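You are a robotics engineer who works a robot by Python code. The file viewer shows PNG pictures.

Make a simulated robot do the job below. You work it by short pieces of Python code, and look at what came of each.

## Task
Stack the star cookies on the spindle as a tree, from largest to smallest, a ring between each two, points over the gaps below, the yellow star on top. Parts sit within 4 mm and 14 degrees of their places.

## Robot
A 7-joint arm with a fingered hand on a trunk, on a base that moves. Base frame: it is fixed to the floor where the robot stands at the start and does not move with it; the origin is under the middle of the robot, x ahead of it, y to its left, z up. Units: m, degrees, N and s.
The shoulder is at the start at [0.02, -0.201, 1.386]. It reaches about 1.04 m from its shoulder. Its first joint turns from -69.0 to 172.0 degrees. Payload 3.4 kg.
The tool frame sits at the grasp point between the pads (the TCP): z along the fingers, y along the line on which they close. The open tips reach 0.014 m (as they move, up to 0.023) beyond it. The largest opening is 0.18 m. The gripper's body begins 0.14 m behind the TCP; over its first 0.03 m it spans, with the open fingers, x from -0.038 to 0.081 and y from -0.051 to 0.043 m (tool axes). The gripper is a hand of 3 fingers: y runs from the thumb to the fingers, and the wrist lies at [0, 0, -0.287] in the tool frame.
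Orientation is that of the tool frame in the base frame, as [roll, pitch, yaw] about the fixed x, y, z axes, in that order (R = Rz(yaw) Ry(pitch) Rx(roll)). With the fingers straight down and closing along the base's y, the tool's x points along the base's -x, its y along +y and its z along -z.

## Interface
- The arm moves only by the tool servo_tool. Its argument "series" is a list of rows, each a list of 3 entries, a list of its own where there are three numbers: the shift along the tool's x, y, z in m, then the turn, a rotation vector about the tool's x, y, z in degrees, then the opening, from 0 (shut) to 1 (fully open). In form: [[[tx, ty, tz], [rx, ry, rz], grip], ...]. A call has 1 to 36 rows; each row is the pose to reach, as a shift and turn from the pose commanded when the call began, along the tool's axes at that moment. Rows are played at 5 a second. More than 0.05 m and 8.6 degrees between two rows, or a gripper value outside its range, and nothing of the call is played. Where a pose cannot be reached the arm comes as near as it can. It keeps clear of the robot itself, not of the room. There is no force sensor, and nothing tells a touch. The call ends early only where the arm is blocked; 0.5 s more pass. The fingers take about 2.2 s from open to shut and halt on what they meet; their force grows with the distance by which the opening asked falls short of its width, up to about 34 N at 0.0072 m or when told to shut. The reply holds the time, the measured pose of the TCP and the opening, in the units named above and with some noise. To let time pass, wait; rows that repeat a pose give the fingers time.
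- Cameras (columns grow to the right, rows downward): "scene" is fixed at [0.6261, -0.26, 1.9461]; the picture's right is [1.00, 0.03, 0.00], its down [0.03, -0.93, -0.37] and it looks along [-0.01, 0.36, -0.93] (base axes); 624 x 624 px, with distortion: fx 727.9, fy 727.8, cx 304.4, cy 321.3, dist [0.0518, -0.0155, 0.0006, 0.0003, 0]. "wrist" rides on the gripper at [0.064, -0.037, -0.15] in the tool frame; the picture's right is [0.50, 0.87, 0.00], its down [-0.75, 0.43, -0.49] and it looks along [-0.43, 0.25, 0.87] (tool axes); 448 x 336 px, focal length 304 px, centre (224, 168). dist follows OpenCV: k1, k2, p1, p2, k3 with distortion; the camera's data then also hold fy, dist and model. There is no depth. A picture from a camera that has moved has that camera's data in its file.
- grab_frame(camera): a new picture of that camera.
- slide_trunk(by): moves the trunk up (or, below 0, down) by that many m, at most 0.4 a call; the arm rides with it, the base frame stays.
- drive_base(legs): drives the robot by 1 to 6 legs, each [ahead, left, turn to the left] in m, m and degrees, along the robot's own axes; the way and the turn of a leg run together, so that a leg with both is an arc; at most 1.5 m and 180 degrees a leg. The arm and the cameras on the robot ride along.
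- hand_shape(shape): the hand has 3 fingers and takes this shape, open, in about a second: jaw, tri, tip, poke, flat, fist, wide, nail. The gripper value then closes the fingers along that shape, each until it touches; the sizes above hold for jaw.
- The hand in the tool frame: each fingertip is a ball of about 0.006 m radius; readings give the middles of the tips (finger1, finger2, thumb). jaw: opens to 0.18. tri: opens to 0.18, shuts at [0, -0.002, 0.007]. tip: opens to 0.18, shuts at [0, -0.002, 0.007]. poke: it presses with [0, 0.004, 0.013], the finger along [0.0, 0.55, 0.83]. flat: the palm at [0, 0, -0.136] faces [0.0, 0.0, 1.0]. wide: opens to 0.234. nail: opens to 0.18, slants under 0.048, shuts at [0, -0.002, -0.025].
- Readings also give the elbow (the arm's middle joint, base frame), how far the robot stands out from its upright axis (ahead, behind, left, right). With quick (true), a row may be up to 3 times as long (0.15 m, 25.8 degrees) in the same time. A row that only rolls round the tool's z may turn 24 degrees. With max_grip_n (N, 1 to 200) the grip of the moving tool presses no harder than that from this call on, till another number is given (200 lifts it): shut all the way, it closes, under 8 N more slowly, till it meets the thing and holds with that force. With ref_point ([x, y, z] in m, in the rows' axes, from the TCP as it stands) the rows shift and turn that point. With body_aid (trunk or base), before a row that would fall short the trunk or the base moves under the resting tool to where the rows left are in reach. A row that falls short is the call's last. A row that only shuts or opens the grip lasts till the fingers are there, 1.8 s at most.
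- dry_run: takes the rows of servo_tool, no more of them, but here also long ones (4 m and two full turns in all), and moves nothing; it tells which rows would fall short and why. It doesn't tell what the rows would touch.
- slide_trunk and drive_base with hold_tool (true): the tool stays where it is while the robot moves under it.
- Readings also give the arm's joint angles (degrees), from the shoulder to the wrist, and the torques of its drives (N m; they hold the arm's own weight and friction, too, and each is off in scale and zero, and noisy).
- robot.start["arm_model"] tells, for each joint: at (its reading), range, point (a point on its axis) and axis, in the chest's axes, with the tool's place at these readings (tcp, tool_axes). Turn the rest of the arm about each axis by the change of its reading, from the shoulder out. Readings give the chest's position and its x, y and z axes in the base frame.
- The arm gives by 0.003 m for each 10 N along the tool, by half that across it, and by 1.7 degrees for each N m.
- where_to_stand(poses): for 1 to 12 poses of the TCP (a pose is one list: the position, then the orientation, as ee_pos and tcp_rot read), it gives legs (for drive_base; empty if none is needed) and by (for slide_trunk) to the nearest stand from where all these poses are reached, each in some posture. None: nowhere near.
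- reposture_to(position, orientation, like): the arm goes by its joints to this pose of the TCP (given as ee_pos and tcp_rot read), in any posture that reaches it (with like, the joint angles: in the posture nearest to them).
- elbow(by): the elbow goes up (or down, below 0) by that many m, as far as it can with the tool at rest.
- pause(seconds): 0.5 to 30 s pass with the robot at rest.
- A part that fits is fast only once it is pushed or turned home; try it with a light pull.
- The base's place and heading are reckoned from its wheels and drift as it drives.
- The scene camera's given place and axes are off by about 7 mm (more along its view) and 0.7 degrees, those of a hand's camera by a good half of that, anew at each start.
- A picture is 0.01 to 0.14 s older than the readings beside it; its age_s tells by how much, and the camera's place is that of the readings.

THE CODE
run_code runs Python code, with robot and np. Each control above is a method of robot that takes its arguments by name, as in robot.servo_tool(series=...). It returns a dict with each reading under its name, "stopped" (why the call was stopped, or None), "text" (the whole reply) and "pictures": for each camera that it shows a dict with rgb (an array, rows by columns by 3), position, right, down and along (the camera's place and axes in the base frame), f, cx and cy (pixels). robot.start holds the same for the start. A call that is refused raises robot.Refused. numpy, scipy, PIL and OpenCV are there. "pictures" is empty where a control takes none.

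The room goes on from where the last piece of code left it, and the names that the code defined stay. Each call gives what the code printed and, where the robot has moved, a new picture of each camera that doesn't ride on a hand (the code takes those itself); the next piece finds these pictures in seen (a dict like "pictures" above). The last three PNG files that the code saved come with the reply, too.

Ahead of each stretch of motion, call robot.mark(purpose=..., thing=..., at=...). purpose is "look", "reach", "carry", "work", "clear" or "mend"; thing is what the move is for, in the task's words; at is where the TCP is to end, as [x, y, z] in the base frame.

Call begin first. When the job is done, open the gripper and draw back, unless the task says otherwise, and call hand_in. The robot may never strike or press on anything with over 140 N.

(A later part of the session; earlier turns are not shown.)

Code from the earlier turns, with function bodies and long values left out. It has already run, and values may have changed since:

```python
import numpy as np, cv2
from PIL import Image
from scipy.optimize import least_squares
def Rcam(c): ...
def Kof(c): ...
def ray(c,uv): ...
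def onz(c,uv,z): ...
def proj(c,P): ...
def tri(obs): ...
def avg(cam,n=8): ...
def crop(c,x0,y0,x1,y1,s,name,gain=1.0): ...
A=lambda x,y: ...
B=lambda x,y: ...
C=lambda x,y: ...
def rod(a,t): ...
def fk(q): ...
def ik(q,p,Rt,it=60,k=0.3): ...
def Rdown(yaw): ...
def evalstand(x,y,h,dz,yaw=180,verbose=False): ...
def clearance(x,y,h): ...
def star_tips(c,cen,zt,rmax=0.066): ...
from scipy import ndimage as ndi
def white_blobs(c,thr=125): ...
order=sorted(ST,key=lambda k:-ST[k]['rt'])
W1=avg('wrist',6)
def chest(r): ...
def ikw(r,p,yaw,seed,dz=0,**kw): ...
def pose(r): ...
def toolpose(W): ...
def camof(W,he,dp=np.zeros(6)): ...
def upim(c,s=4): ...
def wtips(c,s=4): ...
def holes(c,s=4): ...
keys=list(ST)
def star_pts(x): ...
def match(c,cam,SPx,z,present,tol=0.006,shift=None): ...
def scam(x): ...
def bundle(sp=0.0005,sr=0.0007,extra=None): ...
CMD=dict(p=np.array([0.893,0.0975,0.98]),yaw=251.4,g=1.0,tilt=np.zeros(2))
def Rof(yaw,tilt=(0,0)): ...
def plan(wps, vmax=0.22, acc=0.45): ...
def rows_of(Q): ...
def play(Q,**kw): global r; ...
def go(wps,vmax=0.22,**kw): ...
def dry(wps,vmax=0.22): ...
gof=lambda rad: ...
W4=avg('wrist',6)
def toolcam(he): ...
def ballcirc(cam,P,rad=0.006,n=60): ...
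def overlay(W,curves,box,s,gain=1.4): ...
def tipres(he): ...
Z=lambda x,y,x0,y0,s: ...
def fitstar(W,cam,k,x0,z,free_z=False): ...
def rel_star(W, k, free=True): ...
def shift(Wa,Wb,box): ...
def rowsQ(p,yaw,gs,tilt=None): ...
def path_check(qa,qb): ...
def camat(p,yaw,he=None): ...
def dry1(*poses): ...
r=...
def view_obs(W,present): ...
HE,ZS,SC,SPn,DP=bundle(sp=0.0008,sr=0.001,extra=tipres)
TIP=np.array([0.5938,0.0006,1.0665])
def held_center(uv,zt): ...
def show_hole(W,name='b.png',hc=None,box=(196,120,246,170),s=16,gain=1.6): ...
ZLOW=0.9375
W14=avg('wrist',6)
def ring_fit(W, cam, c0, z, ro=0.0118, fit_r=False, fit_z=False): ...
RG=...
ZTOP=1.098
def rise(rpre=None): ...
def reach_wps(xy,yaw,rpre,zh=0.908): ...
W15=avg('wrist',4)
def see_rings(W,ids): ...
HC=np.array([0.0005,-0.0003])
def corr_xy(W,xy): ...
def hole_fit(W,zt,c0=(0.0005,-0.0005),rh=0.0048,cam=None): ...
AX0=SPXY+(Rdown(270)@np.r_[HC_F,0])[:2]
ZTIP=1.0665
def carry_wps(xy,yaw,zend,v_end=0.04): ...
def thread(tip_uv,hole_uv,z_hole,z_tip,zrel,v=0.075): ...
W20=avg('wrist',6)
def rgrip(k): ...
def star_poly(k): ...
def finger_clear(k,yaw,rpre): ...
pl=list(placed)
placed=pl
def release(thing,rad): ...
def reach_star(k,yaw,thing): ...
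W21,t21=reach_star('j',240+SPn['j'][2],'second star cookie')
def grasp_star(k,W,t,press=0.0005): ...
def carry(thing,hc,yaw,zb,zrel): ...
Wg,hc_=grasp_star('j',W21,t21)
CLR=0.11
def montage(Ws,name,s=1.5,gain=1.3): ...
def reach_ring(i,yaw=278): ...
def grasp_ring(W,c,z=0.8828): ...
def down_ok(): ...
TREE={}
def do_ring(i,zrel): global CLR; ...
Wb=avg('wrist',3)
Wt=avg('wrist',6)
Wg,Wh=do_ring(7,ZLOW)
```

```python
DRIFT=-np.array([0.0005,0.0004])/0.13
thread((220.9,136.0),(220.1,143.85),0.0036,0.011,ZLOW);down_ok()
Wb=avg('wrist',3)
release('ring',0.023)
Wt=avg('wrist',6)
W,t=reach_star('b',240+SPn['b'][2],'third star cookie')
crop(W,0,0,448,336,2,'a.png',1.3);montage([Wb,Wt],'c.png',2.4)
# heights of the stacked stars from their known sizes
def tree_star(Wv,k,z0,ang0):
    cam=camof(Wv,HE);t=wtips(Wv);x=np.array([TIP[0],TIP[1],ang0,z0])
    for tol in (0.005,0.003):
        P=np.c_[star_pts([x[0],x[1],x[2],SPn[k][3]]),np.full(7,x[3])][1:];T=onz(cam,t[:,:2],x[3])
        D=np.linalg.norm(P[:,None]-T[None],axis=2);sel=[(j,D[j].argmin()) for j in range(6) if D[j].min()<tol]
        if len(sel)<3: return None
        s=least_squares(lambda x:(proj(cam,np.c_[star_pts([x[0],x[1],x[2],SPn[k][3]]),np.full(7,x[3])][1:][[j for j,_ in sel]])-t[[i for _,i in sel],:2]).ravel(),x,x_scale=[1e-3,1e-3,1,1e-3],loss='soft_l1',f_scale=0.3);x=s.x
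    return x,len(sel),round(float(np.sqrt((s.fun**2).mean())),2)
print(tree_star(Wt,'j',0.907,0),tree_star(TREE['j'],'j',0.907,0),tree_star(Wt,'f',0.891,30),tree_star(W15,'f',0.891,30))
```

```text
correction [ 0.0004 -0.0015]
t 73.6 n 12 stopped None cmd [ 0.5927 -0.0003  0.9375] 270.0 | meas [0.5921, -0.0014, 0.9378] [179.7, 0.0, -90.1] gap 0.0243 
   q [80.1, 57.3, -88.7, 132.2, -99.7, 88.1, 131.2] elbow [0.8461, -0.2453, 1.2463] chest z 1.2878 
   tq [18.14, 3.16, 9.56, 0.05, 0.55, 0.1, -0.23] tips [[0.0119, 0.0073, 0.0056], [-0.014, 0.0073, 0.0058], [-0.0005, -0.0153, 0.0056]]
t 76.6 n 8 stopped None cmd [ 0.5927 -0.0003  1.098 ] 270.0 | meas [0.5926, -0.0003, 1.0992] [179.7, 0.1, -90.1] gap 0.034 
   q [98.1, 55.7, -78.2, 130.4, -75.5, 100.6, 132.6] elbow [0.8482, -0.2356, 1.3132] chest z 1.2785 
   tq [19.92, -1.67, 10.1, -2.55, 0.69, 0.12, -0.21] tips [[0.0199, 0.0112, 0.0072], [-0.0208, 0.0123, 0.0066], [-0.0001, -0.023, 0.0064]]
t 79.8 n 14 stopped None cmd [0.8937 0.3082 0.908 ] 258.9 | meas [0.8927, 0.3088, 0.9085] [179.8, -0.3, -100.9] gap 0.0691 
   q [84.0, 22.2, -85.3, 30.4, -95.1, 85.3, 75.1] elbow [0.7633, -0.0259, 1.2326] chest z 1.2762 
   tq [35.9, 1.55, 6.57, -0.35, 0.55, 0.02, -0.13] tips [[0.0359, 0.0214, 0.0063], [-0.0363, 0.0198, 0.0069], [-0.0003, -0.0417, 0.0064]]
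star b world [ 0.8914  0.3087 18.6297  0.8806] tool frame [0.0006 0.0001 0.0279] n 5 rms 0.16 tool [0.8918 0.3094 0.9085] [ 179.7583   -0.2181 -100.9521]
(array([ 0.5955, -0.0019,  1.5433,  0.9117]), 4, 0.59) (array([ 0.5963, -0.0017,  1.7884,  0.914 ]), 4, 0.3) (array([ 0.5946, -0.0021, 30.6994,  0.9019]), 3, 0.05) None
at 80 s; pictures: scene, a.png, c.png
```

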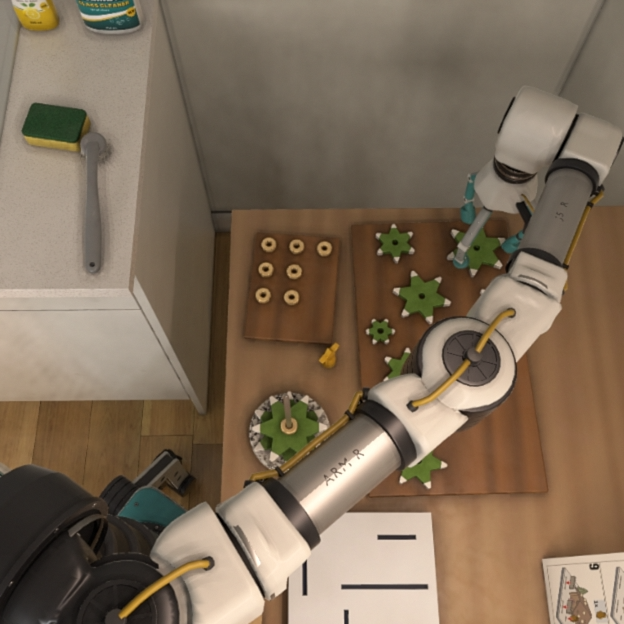

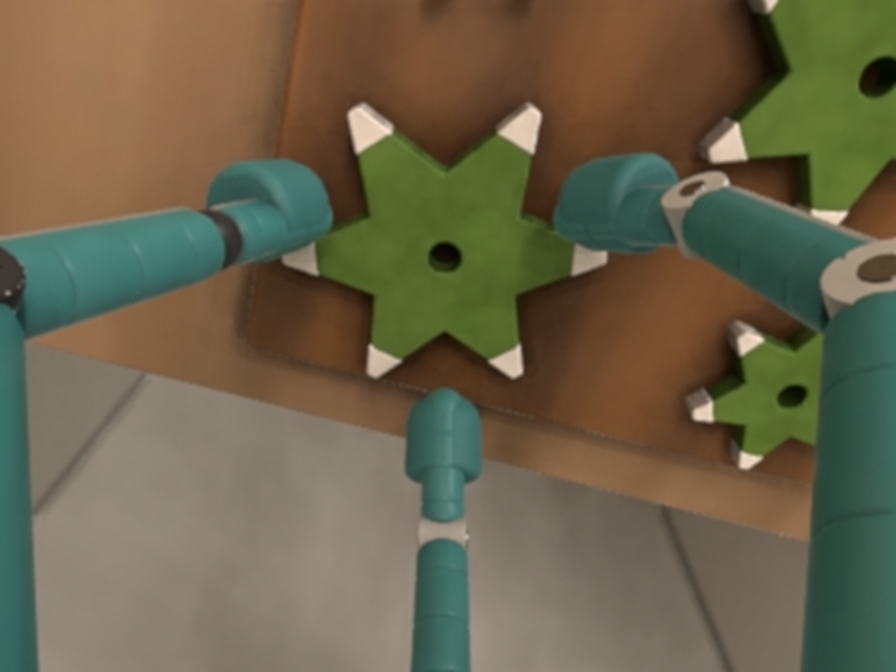

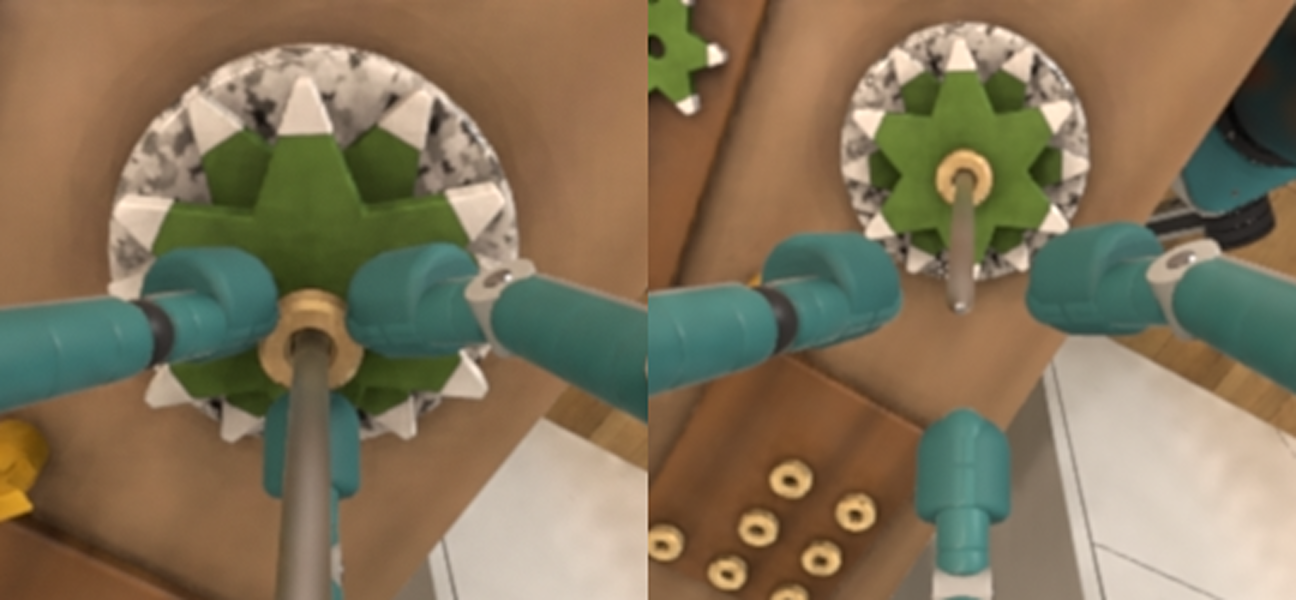

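```python
WH={'j':W21,'b':W,'f':W4}
Wg,hc_=grasp_star('b',W,t)
CLR=0.105
Wh=carry('third star cookie',hc_,270,0.0115,ZLOW)
def bound_px(Wv,cam,c,z,ang,rb,w=0.004):
    I=Wv['rgb'][...,2].astype(float);G=Wv['rgb'];out=[]
    for j in range(6):
        a=np.radians(ang+60*j);d=np.array([np.cos(a),np.sin(a)]);n=np.array([-d[1],d[0]]);rr=np.arange(rb-w,rb+w,0.00005)
        v=0;ok=True
        for o in (-0.001,0,0.001):
            uv=proj(cam,np.c_[c+rr[:,None]*d+o*n,np.full(len(rr),z)])
            if uv.min()<1 or uv[:,0].max()>I.shape[1]-2 or uv[:,1].max()>I.shape[0]-2: ok=False;break
            v=v+ndi.map_coordinates(I,[uv[:,1],uv[:,0]],order=3)/3
        if not ok: continue
        g=ndi.gaussian_filter1d(v,6,order=1);k=g.argmax()
        lo=proj(cam,[*(c+(rr[k]-0.002)*d),z])[0];hi=proj(cam,[*(c+(rr[k]+0.002)*d),z])[0]
        cl=G[int(round(lo[1])),int(round(lo[0]))];ch=G[int(round(hi[1])),int(round(hi[0]))]
        if 8<k<len(rr)-8 and cl[1]>cl[0] and cl[2]<0.6*cl[1] and ch[0]>ch[1] and ch[2]>0.7*ch[0] and ch[2]>cl[2]+40: out.append((j,proj(cam,[*(c+rr[k]*d),z])[0]))
    return out
def fit_bound(Wv,cam,c,z,ang,rb,free):
    c=np.array(c[:2],float)
    for w in (0.005,0.002):
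        o=bound_px(Wv,cam,c,z,ang,rb,w)
        if len(o)<3: return None
        def res(x):
            zz,r_=(x[2],rb) if free=='z' else (z,x[2]);P=onz(cam,[u for _,u in o],zz)[:,:2]-x[:2]
            a=np.radians(ang+60*np.array([j for j,_ in o]));return P[:,0]*np.cos(a)+P[:,1]*np.sin(a)-r_
        s=least_squares(res,[*c,z if free=='z' else rb],x_scale=1e-3);c=s.x[:2]
        if free=='z': z=s.x[2]
        else: rb=s.x[2]
    return c,round(float(z),4),round(float(rb),5),len(o),np.abs(s.fun).max().round(5)
RB={}
for k in ('f','j','b'):
    o=[fit_bound(Wv,camof(Wv,HE),SPn[k],0.8805,SPn[k][2],SPn[k][3]*0.91,'r') for Wv in (WH[k],W1)];print(k,o);RB[k]=o[0][2]
for k,Wv,z0,a0 in (('f',W14,0.891,30.5),('f',W20,0.891,30.5),('f',W15,0.891,30.5),('j',Wb,0.908,1.5),('j',Wt,0.908,1.5),('j',TREE['j'],0.908,1.5)):
    print(k,fit_bound(Wv,camof(Wv,HE),TIP,z0,a0,RB[k],'z'))
```

```text
grasp at [0.8931 0.3081] 0.8831490624761162
t 81.6 n 5 stopped None cmd [0.8931 0.3081 0.8831] 258.9 | meas [0.8927, 0.3088, 0.8829] [179.8, -0.2, -100.9] gap 0.0551 
   q [82.1, 21.0, -85.4, 28.0, -95.2, 83.2, 74.0] elbow [0.7589, -0.0227, 1.2244] chest z 1.2762 
   tq [34.66, 1.83, 6.14, -0.65, 0.55, -0.02, -0.19] tips [[0.028, 0.0153, 0.0059], [-0.0269, 0.0161, 0.0061], [0.0007, -0.0323, 0.0055]]
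held (array([ 0.0003, -0.0002]), np.float64(0.005133957571720677), np.float64(3.288304453644012e-05)) gap expected 0.0517
t 85.5 n 16 stopped None cmd [0.5933 0.0014 1.0785] 270.0 | meas [0.5932, 0.0001, 1.0767] [179.6, -0.1, -90.0] gap 0.0546 
   q [92.7, 55.9, -78.0, 131.2, -80.3, 99.5, 132.3] elbow [0.8479, -0.2351, 1.3041] chest z 1.2875 
   tq [19.09, 0.74, 10.01, -1.95, 0.59, 0.03, -0.24] tips [[0.0265, 0.0167, 0.0064], [-0.028, 0.0169, 0.0059], [0.0005, -0.0309, 0.0057]]
tool [0.5942 0.0004 1.0772] [179.641   -0.1122 -90.1157] tip px pred [[221.5676 140.6883]]
f [(array([0.8959, 0.111 ]), 0.8805, 0.04631, 6, np.float64(0.0)), (array([0.8936, 0.1111]), 0.8805, 0.0456, 6, np.float64(8e-05))]
j [(array([ 0.9061, -0.0224]), 0.8805, 0.04296, 6, np.float64(5e-05)), (array([ 0.903 , -0.0227]), 0.8805, 0.0426, 6, np.float64(0.00014))]
b [(array([0.8914, 0.3091]), 0.8805, 0.03985, 6, np.float64(3e-05)), None]
f (array([0.5919, 0.0017]), 0.89, 0.04631, 4, np.float64(4e-05))
f (array([ 0.593 , -0.0001]), 0.8885, 0.04631, 4, np.float64(3e-05))
f (array([0.5932, 0.0017]), 0.886, 0.04631, 6, np.float64(5e-05))
j (array([ 0.5935, -0.0001]), 0.9073, 0.04296, 5, np.float64(4e-05))
j (array([ 0.595 , -0.0003]), 0.9064, 0.04296, 5, np.float64(8e-05))
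j (array([ 0.5944, -0.0002]), 0.9058, 0.04296, 6, np.float64(4e-05))
at 85 s; pictures: scene, a.png, b.png
```

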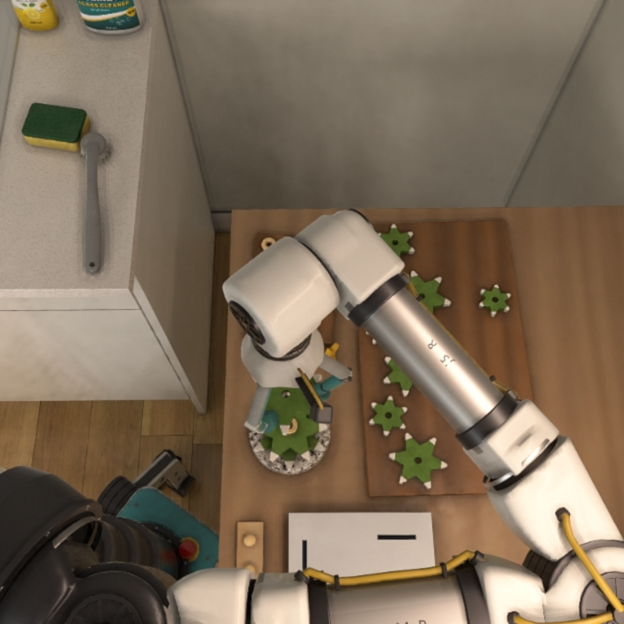

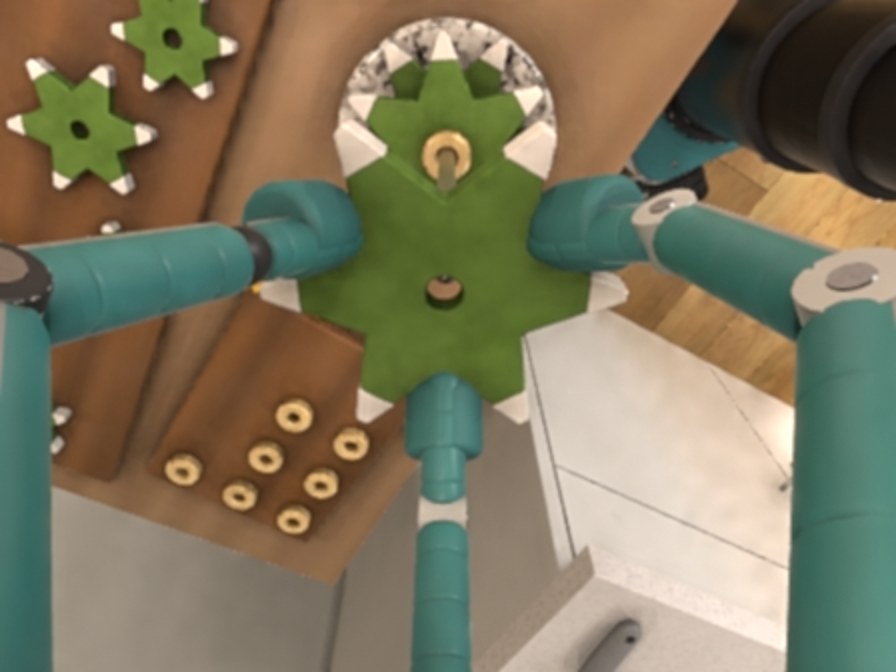

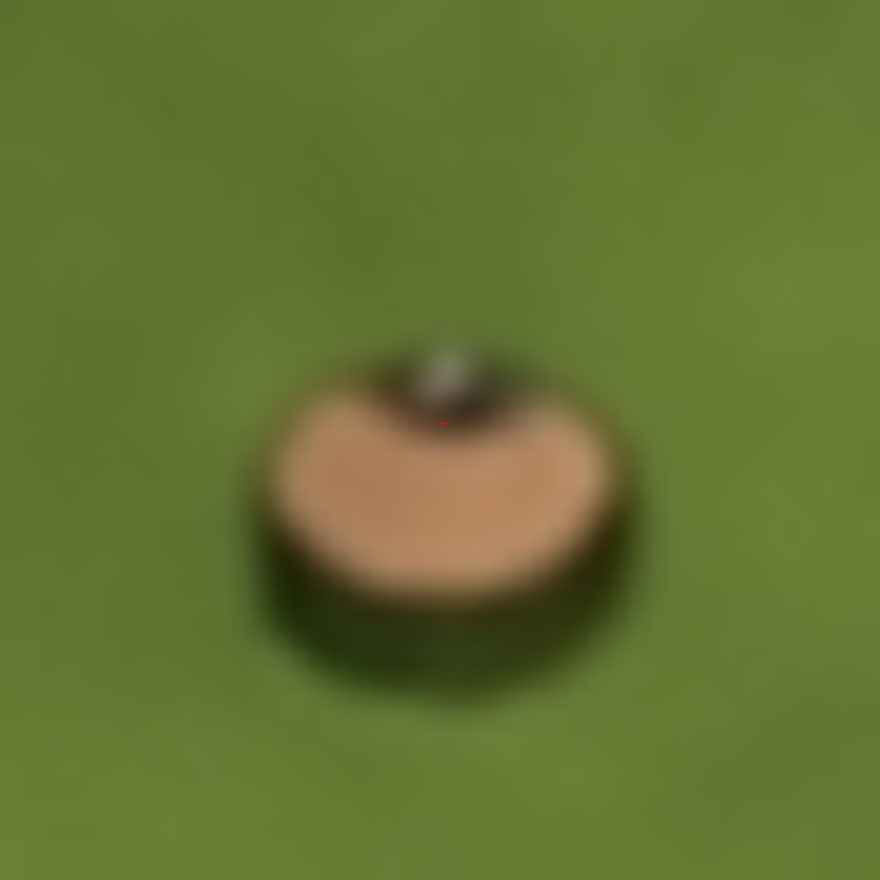

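```python
thread((221.75,138.8),(221.85,145.9),0.0032,0.012,ZLOW);down_ok()
Wb=avg('wrist',3)
release('third star cookie',rgrip('b')+0.007);placed.append('b')
Wt=avg('wrist',6);TREE['b']=Wt
Wg,Wh=do_ring(6,ZLOW)
montage([Wb,Wt,Wg],'c.png',1.8)
for Wv in (Wt,Wh): print(fit_bound(Wv,camof(Wv,HE),TIP,0.924,30,RB['b'],'z'))
```

```text
correction [ 0.0003 -0.0002]
t 88.6 n 12 stopped None cmd [0.5931 0.0007 0.9375] 270.0 | meas [0.5929, 0.0002, 0.9371] [179.6, -0.1, -90.0] gap 0.0536 
   q [79.3, 56.8, -87.7, 131.8, -99.7, 88.8, 131.0] elbow [0.8456, -0.2412, 1.241] chest z 1.2875 
   tq [18.41, 1.61, 10.27, 0.26, 0.63, -0.26, -0.17] tips [[0.0265, 0.0167, 0.0064], [-0.0266, 0.017, 0.0068], [0.0005, -0.0309, 0.0057]]
t 91.6 n 8 stopped None cmd [0.5931 0.0007 1.098 ] 270.0 | meas [0.5921, 0.0009, 1.0996] [179.6, 0.0, -90.0] gap 0.0653 
   q [94.3, 55.0, -75.8, 130.1, -77.3, 101.7, 132.7] elbow [0.8476, -0.2286, 1.3103] chest z 1.2875 
   tq [20.25, -0.69, 10.13, -2.45, 0.69, 0.1, -0.16] tips [[0.0325, 0.0201, 0.007], [-0.0337, 0.0192, 0.007], [-0.0001, -0.0397, 0.006]]
t 94.2 n 10 stopped None cmd [0.5927 0.2191 0.908 ] 278.0 | meas [0.5922, 0.2195, 0.9079] [179.8, 0.0, -82.0] gap 0.0351 
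   q [80.3, 29.7, -88.9, 92.9, -99.5, 86.4, 111.4] elbow [0.7918, -0.0712, 1.2234] chest z 1.2893 
   tq [28.39, 0.15, 12.37, -0.17, 0.73, 0.11, -0.21] tips [[0.0189, 0.0124, 0.0066], [-0.0201, 0.0113, 0.0072], [0.0003, -0.0235, 0.007]]
ring 6 [0.5929 0.2181] diff [ 0.0002 -0.001 ] r 0.0122 e 0.00015
tool [0.5925 0.2202 0.9085] [179.7738  -0.0891 -81.9658]
t 96.3 n 6 stopped None cmd [0.5928 0.2175 0.8828] 278.0 | meas [0.5918, 0.2176, 0.8842] [179.8, -0.1, -82.0] gap 0.0267 
   q [78.4, 29.8, -89.8, 92.5, -101.2, 84.6, 111.3] elbow [0.7912, -0.0725, 1.2153] chest z 1.2893 
   tq [28.94, 1.65, 12.84, 0.07, 0.65, 0.06, -0.21] tips [[0.0128, 0.0074, 0.0048], [-0.0143, 0.008, 0.0062], [-0.0001, -0.0162, 0.006]]
held (array([ 0.0004, -0.001 ]), np.float64(0.004561570364115012), np.float64(5.00776248054881e-05))
t 99.3 n 12 stopped None cmd [0.5925 0.0015 1.0775] 270.0 | meas [0.5922, 0.0036, 1.0785] [179.8, 0.1, -89.9] gap 0.027 
   q [92.3, 55.1, -77.0, 130.8, -80.2, 100.2, 132.7] elbow [0.8498, -0.229, 1.3022] chest z 1.2863 
   tq [19.18, 0.8, 9.77, -1.79, 0.56, -0.01, -0.24] tips [[0.0126, 0.008, 0.0061], [-0.0143, 0.008, 0.0062], [0.0003, -0.0151, 0.006]]
tool [0.5924 0.0045 1.0769] [179.8397  -0.0144 -89.9432] tip px pred [[222.316  133.6512]]
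(array([ 0.5933, -0.0016]), 0.9251, 0.03985, 6, np.float64(6e-05))
(array([0.5931, 0.0003]), 0.9241, 0.03985, 5, np.float64(5e-05))
at 99 s; pictures: scene, a.png, b.png, c.png
```

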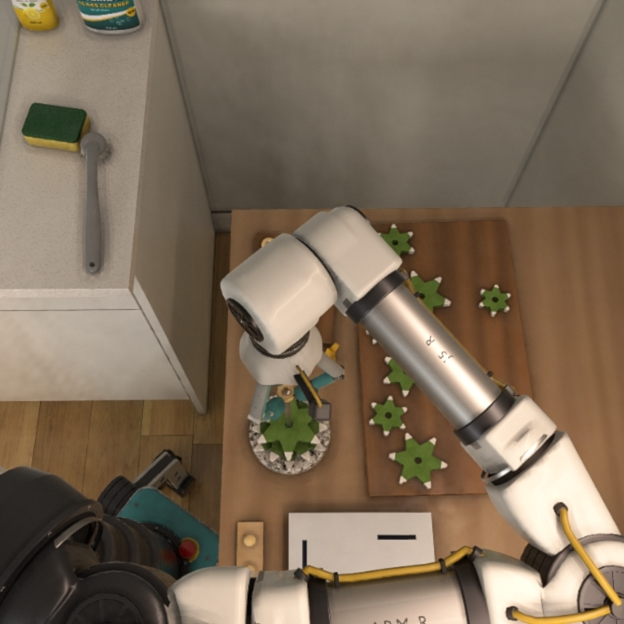

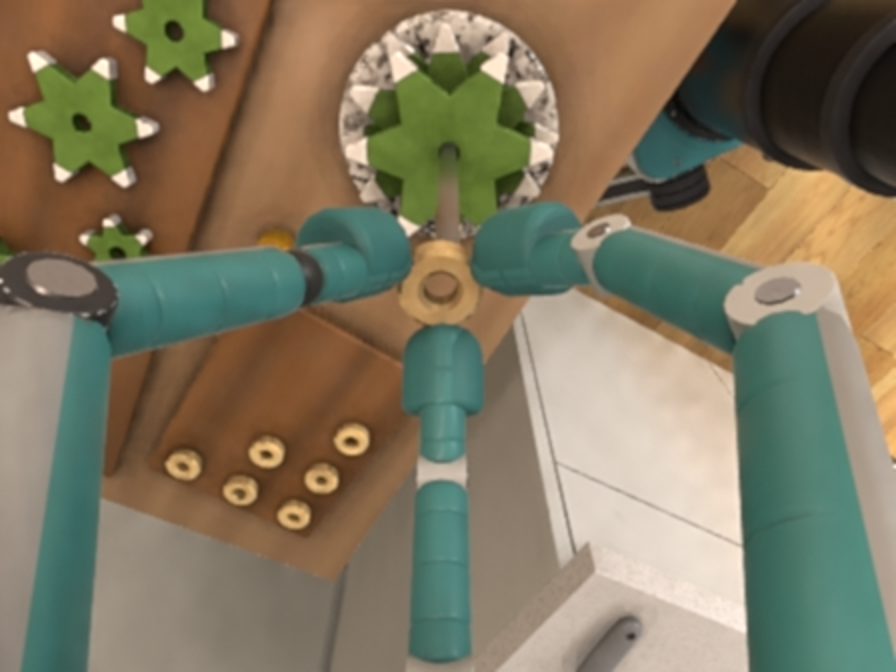

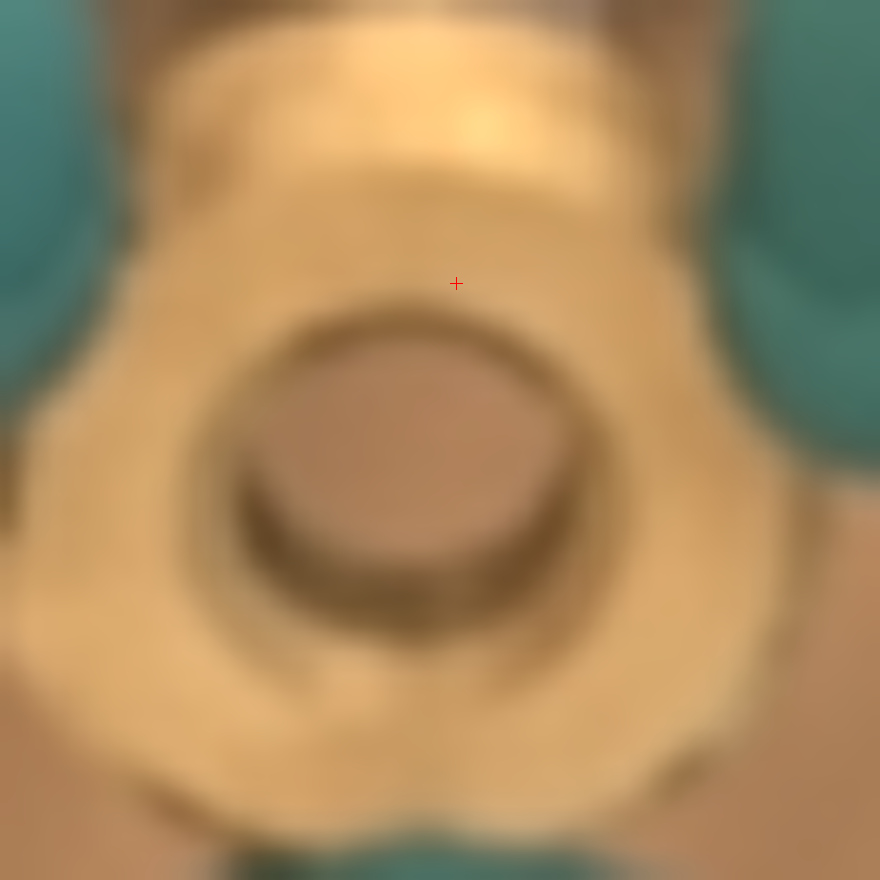

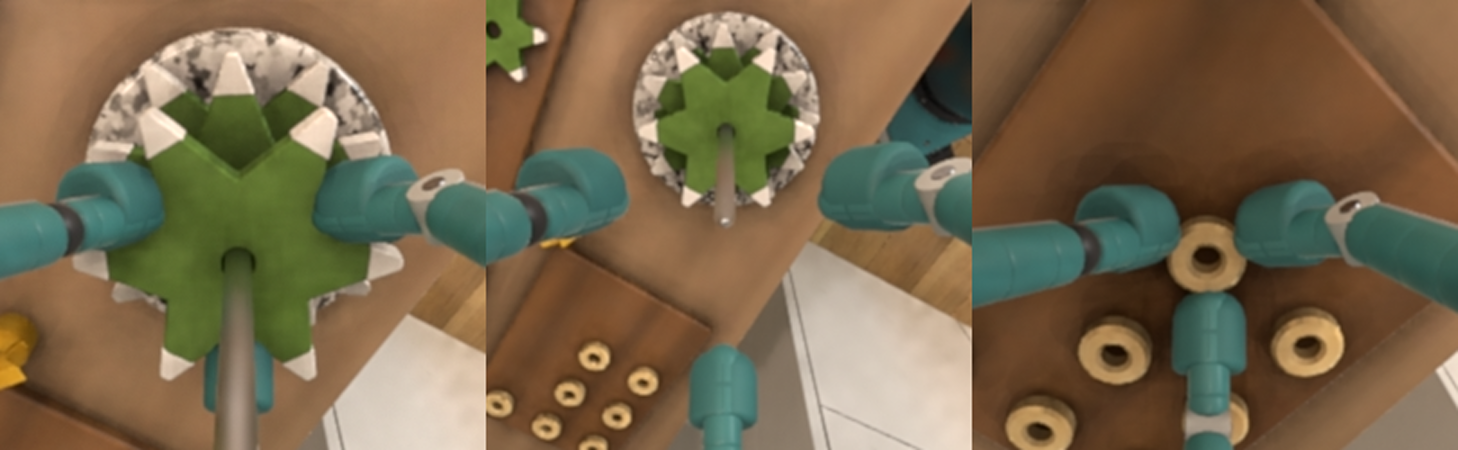

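```python
AXB=np.array([0.5933,0.0002])
def thread(tip_uv,hole_uv,z_hole,z_tip,zrel,v=0.075):
    tc=toolcam(HE);h=onz(tc,hole_uv,z_hole)[0];e=onz(tc,tip_uv,z_tip)[0]-h;e[2]=0
    R=Rdown(CMD['yaw']);d=(R@e)[:2];assert np.linalg.norm(d)<0.004
    p=CMD['p'][:2]+d;z0=CMD['p'][2];pb=AXB-(R@np.r_[h[:2],0])[:2]
    s=np.clip((z0-zrel)/0.08,0,1)*0.75;pe=p+(pb-p)*s;print('correction',d,'top',p,'end',pe)
    w=[dict(p=[*p,z0-0.001],v=0.015,blend=0.0007)]
    if z0-zrel>0.04: w+=[dict(p=[*p,z0-0.014],v=0.04,blend=0.001),dict(p=[*pe,zrel+0.006],v=v,blend=0.001)]
    w+=[dict(p=[*pe,zrel],v=0.035)]
    return go(w)
thread((222.6,133.9),(220.0,143.5),0.0036,0.0105,ZLOW);down_ok()
Wb=avg('wrist',4)
crop(Wb,0,0,448,336,2,'a.png',1.3);crop(Wb,185,105,255,175,12,'b.png',1.5)
print(fit_bound(Wb,camof(Wb,HE),TIP,0.924,30,RB['b'],'z'),toolpose(Wb)[0])
```

```text
correction [ 0.0002 -0.0031] top [ 0.5927 -0.0016] end [0.5923 0.0003]
t 102.4 n 12 stopped None cmd [0.5923 0.0003 0.9375] 270.0 | meas [0.592, -0.0017, 0.9388] [179.9, 0.1, -89.9] gap 0.027 
   q [79.0, 57.1, -87.4, 132.1, -99.9, 88.9, 131.0] elbow [0.8456, -0.2446, 1.2426] chest z 1.2873 
   tq [18.33, 2.37, 9.53, -0.5, 0.56, 0.03, -0.16] tips [[0.0134, 0.0072, 0.0062], [-0.0138, 0.0084, 0.0055], [0.0003, -0.0151, 0.006]]
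(array([ 0.5941, -0.    ]), 0.9258, 0.03985, 4, np.float64(0.0)) [ 0.5938 -0.      0.9381]
at 102 s; pictures: scene, a.png, b.png
```

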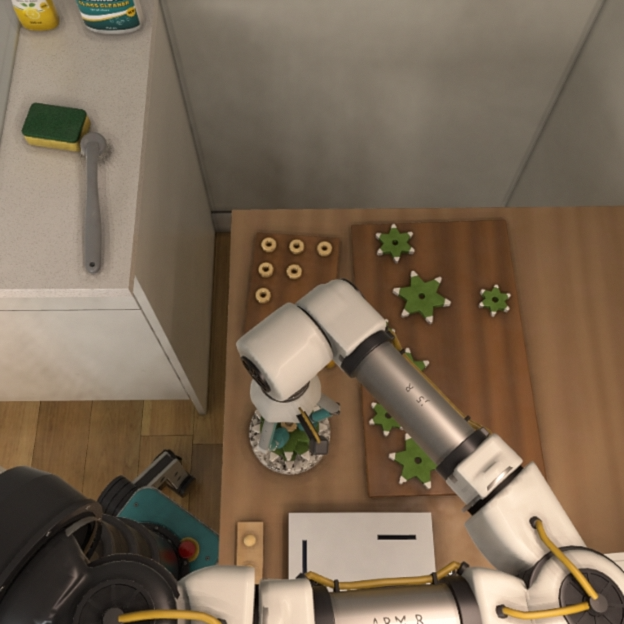

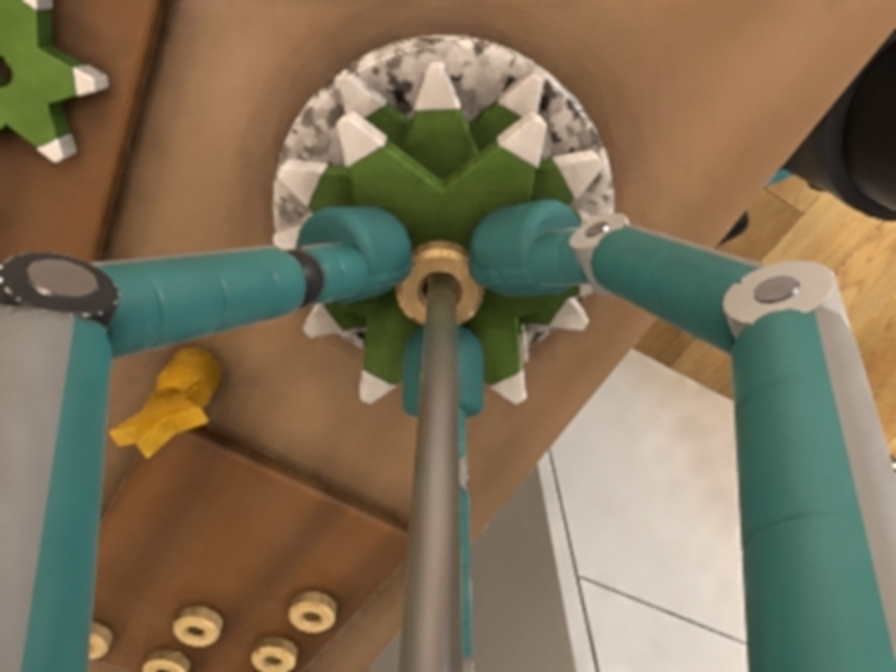

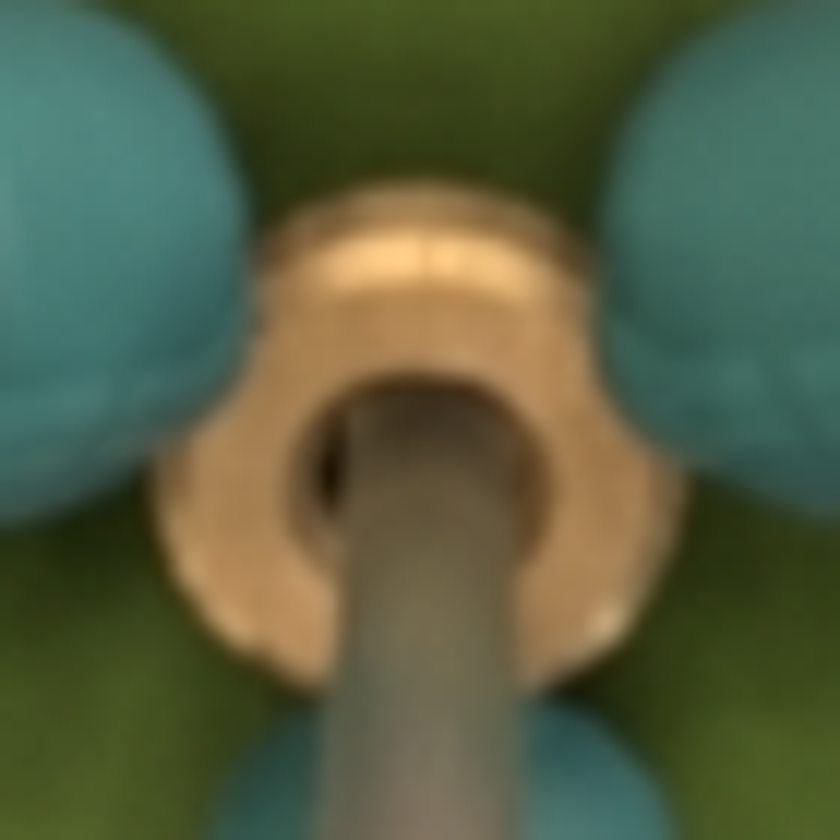

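```python
def ztop(n): return 0.8893+0.018*(n-1)
names={'c':'fourth star cookie','i':'fifth star cookie','g':'sixth star cookie','a':'seventh star cookie','h':'eighth star cookie','d':'ninth star cookie','e':'smallest star cookie'}
def do_star(k,ypick,yplace):
    global CLR
    n=order.index(k)+1
    W,t=reach_star(k,ypick,names[k]);WH[k]=W
    o=fit_bound(W,camof(W,HE),SPn[k],0.8805,SPn[k][2],SPn[k][3]*0.9,'r');print('bound',o);RB[k]=o[2] if o else None
    Wg,h=grasp_star(k,W,t);CLR=0.10
    return Wg,carry(names[k],h,yplace,0.0115,ztop(n)+0.0042)
release('ring',0.023)
Wt=avg('wrist',6)
Wg,Wh=do_star('c',300+SPn['c'][2],300)
montage([Wt,WH['c'],Wg],'c.png',1.8)
```

```text
t 105.1 n 8 stopped None cmd [0.5923 0.0003 1.098 ] 270.0 | meas [0.5905, -0.0008, 1.101] [179.8, 0.1, -89.9] gap 0.0343 
   q [95.9, 55.0, -76.3, 130.5, -76.3, 101.5, 133.3] elbow [0.8468, -0.2285, 1.3135] chest z 1.2827 
   tq [20.01, 0.0, 10.03, -2.6, 0.7, 0.12, -0.24] tips [[0.0204, 0.0108, 0.0071], [-0.0203, 0.0107, 0.0071], [0.0002, -0.0228, 0.0064]]
t 108.1 n 12 stopped None cmd [0.8001 0.2215 0.908 ] 285.9 | meas [0.7977, 0.2225, 0.9078] [179.9, -0.1, -74.2] gap 0.0654 
   q [79.5, 39.8, -83.7, 73.0, -98.4, 86.3, 73.3] elbow [0.8214, -0.134, 1.2276] chest z 1.2854 
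   tq [30.26, 3.17, 12.29, -0.22, 0.54, -0.02, -0.17] tips [[0.0324, 0.0192, 0.0082], [-0.0339, 0.0189, 0.0067], [0.0, -0.0394, 0.0076]]
star c world [  0.7989   0.2207 -14.3929   0.881 ] tool frame [0.0015 0.0003 0.0273] n 7 rms 1.09 tool [0.7988 0.2223 0.9082] [179.9355  -0.0474 -74.3148]
bound (array([0.7987, 0.221 ]), 0.8805, 0.03696, 6, np.float64(7e-05))
grasp at [0.7998 0.2203] 0.8837492313425068
t 110.1 n 5 stopped None cmd [0.7998 0.2203 0.8837] 285.9 | meas [0.8, 0.2205, 0.8842] [179.9, -0.2, -74.2] gap 0.0501 
   q [77.6, 39.6, -84.2, 72.2, -99.2, 84.3, 72.9] elbow [0.8215, -0.1331, 1.2146] chest z 1.2854 
   tq [29.45, 2.3, 11.66, -0.74, 0.52, -0.12, -0.23] tips [[0.0255, 0.0146, 0.0071], [-0.0259, 0.0152, 0.007], [0.0003, -0.0306, 0.0069]]
held (array([ 0.0002, -0.0008]), np.float64(0.005127056225817263), np.float64(3.1923042694878556e-05)) gap expected 0.0479
t 113.4 n 14 stopped None cmd [0.5927 0.0008 1.0785] 300.0 | meas [0.593, 0.001, 1.0797] [179.9, -0.2, -59.9] gap 0.0496 
   q [92.5, 55.2, -76.3, 131.0, -79.6, 101.0, 102.9] elbow [0.8486, -0.2301, 1.2957] chest z 1.2823 
   tq [19.15, -0.38, 9.73, -2.15, 0.59, 0.0, -0.24] tips [[0.0255, 0.0146, 0.0071], [-0.0259, 0.0152, 0.007], [-0.0005, -0.0297, 0.007]]
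tool [0.5943 0.0016 1.0797] [179.916   -0.2409 -59.9134] tip px pred [[223.0286 138.2082]]
at 113 s; pictures: scene, a.png, b.png, c.png
```

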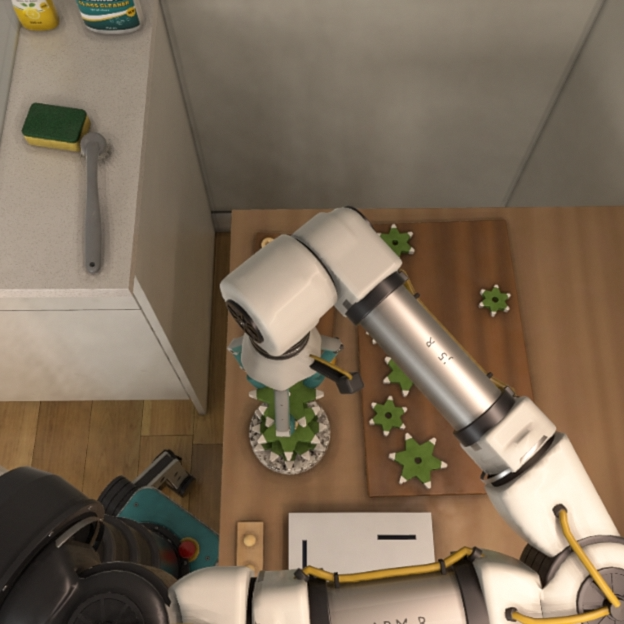

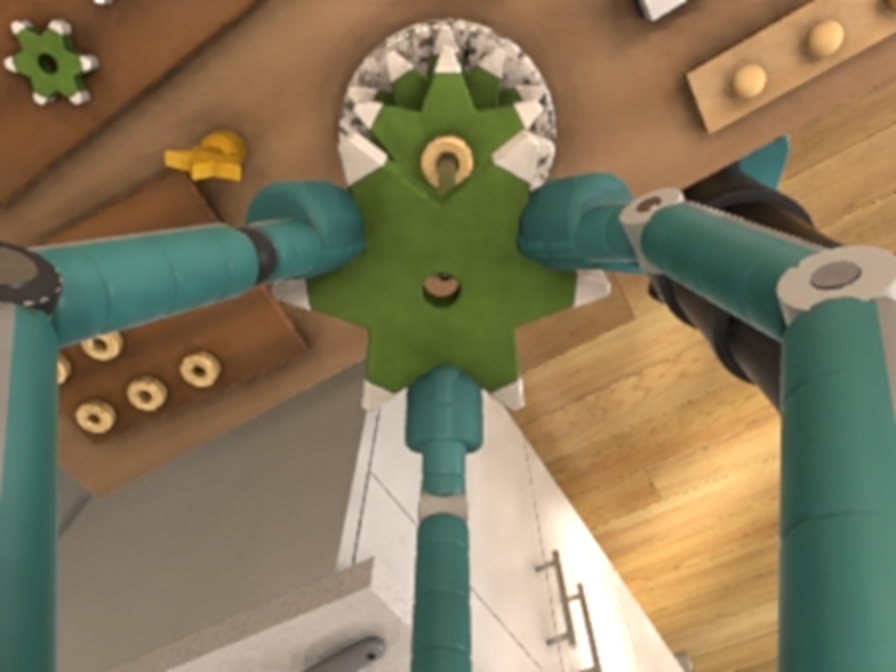

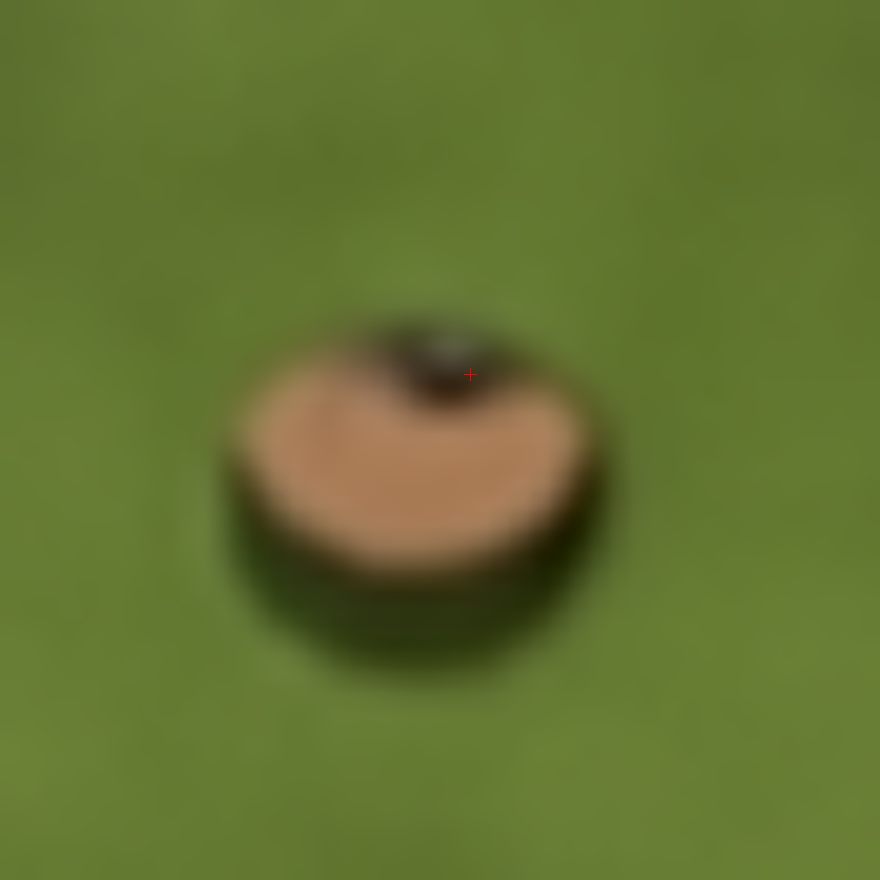

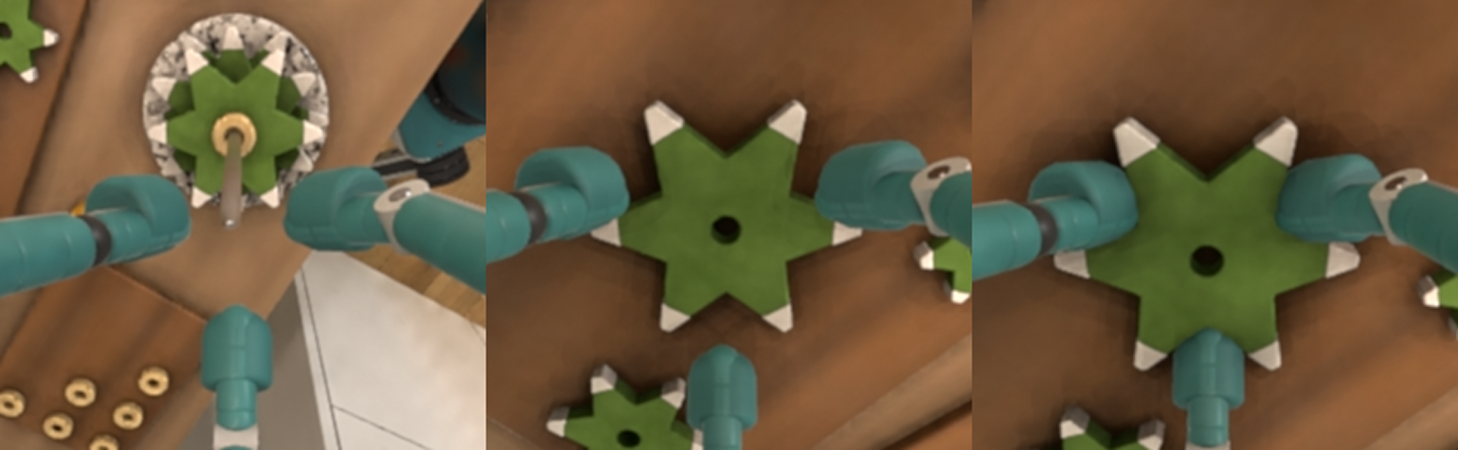

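```python
def carry(thing,hc,yaw,zb,zrel):
    xy=AX0-(Rdown(yaw)@np.r_[hc,0])[:2]+(np.array([0,-0.0015]) if thing=='ring' else np.array([0,-0.0003]))
    robot.mark(purpose='carry',thing=thing,at=[*map(float,xy),float(zrel)])
    w=carry_wps(xy,yaw,ZTIP+zb+0.0005);t=dry(w);assert t.startswith('every'),t
    go(w);W=avg('wrist',8)
    crop(W,0,0,448,336,2,'a.png',1.3);show_hole(W,box=(200,120,244,164),s=20,gain=1.5)
    return W
PB=lambda x,y:Z(x,y,200,120,20)
def star_then_ring(k,tip,hole,ring_i):
    global Wb,Wt,Wg,Wh
    n=order.index(k)+1
    thread(PB(*tip),PB(*hole),0.0032,0.012,ztop(n)+0.0042);down_ok()
    Wb=avg('wrist',3)
    release(names[k],rgrip(k)+0.007);placed.append(k)
    Wt=avg('wrist',6);TREE[k]=Wt
    if RB.get(k): print('STACK',k,'expected',ztop(n),fit_bound(Wt,camof(Wt,HE),TIP,ztop(n),30 if n%2 else 0,RB[k],'z'))
    Wg,Wh=do_ring(ring_i,ztop(n)+0.0125)
    montage([Wb,Wt,Wg],'c.png',1.8)
def ring_then_star(tip,hole,k,ypick,yplace):
    global Wb,Wt,Wg,Wh
    n=order.index(k)
    thread(PB(*tip),PB(*hole),0.0036,0.011,ztop(n)+0.0125);down_ok()
    Wb=avg('wrist',4);kb=order[n-1]
    if RB.get(kb): print('STACK',kb,'expected',ztop(n),fit_bound(Wb,camof(Wb,HE),TIP,ztop(n),30 if n%2 else 0,RB[kb],'z'),toolpose(Wb)[0])
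    release('ring',0.023)
    Wt=avg('wrist',6)
    Wg,Wh=do_star(k,ypick,yplace)
    montage([Wb,Wt,Wg],'c.png',1.8)
star_then_ring('c',(448,362),(417,503),5)
```

```text
correction [-0.0001 -0.0008] top [ 0.5927 -0.    ] end [0.5926 0.0001]
t 116.1 n 11 stopped None cmd [0.5926 0.0001 0.9475] 300.0 | meas [0.5932, 0.0011, 0.949] [-180.0, 0.0, -59.9] gap 0.0494 
   q [78.5, 57.0, -84.7, 132.3, -98.7, 90.8, 100.9] elbow [0.8476, -0.2442, 1.2375] chest z 1.2877 
   tq [19.06, 3.12, 10.41, -0.64, 0.18, -0.12, -0.24] tips [[0.0251, 0.0148, 0.0072], [-0.0259, 0.0152, 0.007], [-0.0005, -0.0297, 0.007]]
t 118.9 n 7 stopped None cmd [0.5926 0.0001 1.098 ] 300.0 | meas [0.5917, 0.0002, 1.0984] [179.9, -0.1, -60.0] gap 0.0618 
   q [92.5, 54.7, -74.0, 130.5, -77.9, 102.6, 103.3] elbow [0.8468, -0.225, 1.3029] chest z 1.2893 
   tq [20.28, -0.47, 10.13, -2.67, 0.66, 0.09, -0.14] tips [[0.0325, 0.0187, 0.0064], [-0.0322, 0.0177, 0.006], [0.0, -0.0371, 0.0074]]
STACK c expected 0.9433 (array([0.594 , 0.0015]), 0.9409, 0.03696, 6, np.float64(6e-05))
t 121.5 n 10 stopped None cmd [0.5471 0.222  0.908 ] 278.0 | meas [0.5474, 0.2242, 0.9096] [179.9, 0.2, -82.0] gap 0.0353 
   q [79.4, 25.6, -88.0, 94.7, -100.9, 87.7, 117.2] elbow [0.7756, -0.0454, 1.2191] chest z 1.2889 
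   tq [28.35, 1.03, 12.73, 0.08, 0.57, 0.0, -0.19] tips [[0.0199, 0.0111, 0.007], [-0.0199, 0.011, 0.0071], [0.0001, -0.023, 0.0069]]
ring 5 [0.5469 0.2218] diff [-0.0002 -0.0002] r 0.0121 e 0.00017
tool [0.5475 0.2229 0.909 ] [179.8977   0.1229 -82.0397]
t 123.4 n 6 stopped None cmd [0.5463 0.2213 0.8828] 278.0 | meas [0.5461, 0.2204, 0.883] [179.9, 0.2, -82.0] gap 0.0274 
   q [77.4, 25.4, -89.1, 93.9, -102.8, 85.8, 116.9] elbow [0.7736, -0.0511, 1.2038] chest z 1.2889 
   tq [28.71, 1.24, 12.96, 0.11, 0.65, 0.02, -0.17] tips [[0.0131, 0.0085, 0.0061], [-0.0127, 0.008, 0.0058], [0.0001, -0.016, 0.0057]]
held (array([ 0.0002, -0.0007]), np.float64(0.004593999034265016), np.float64(9.125126312767599e-05))
t 126.6 n 13 stopped None cmd [ 0.5928 -0.0003  1.0775] 270.0 | meas [0.5928, 0.0012, 1.0775] [179.9, -0.2, -89.9] gap 0.0268 
   q [89.7, 55.1, -75.6, 131.2, -81.6, 100.9, 132.8] elbow [0.8448, -0.2285, 1.299] chest z 1.2939 
   tq [18.84, 1.27, 9.59, -1.85, 0.6, 0.01, -0.23] tips [[0.0131, 0.0085, 0.0061], [-0.0134, 0.0082, 0.005], [-0.0001, -0.0167, 0.0057]]
tool [0.5935 0.0024 1.0784] [179.9782  -0.2084 -89.9556] tip px pred [[222.295  136.5972]]
at 127 s; pictures: scene, a.png, b.png, c.png
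```

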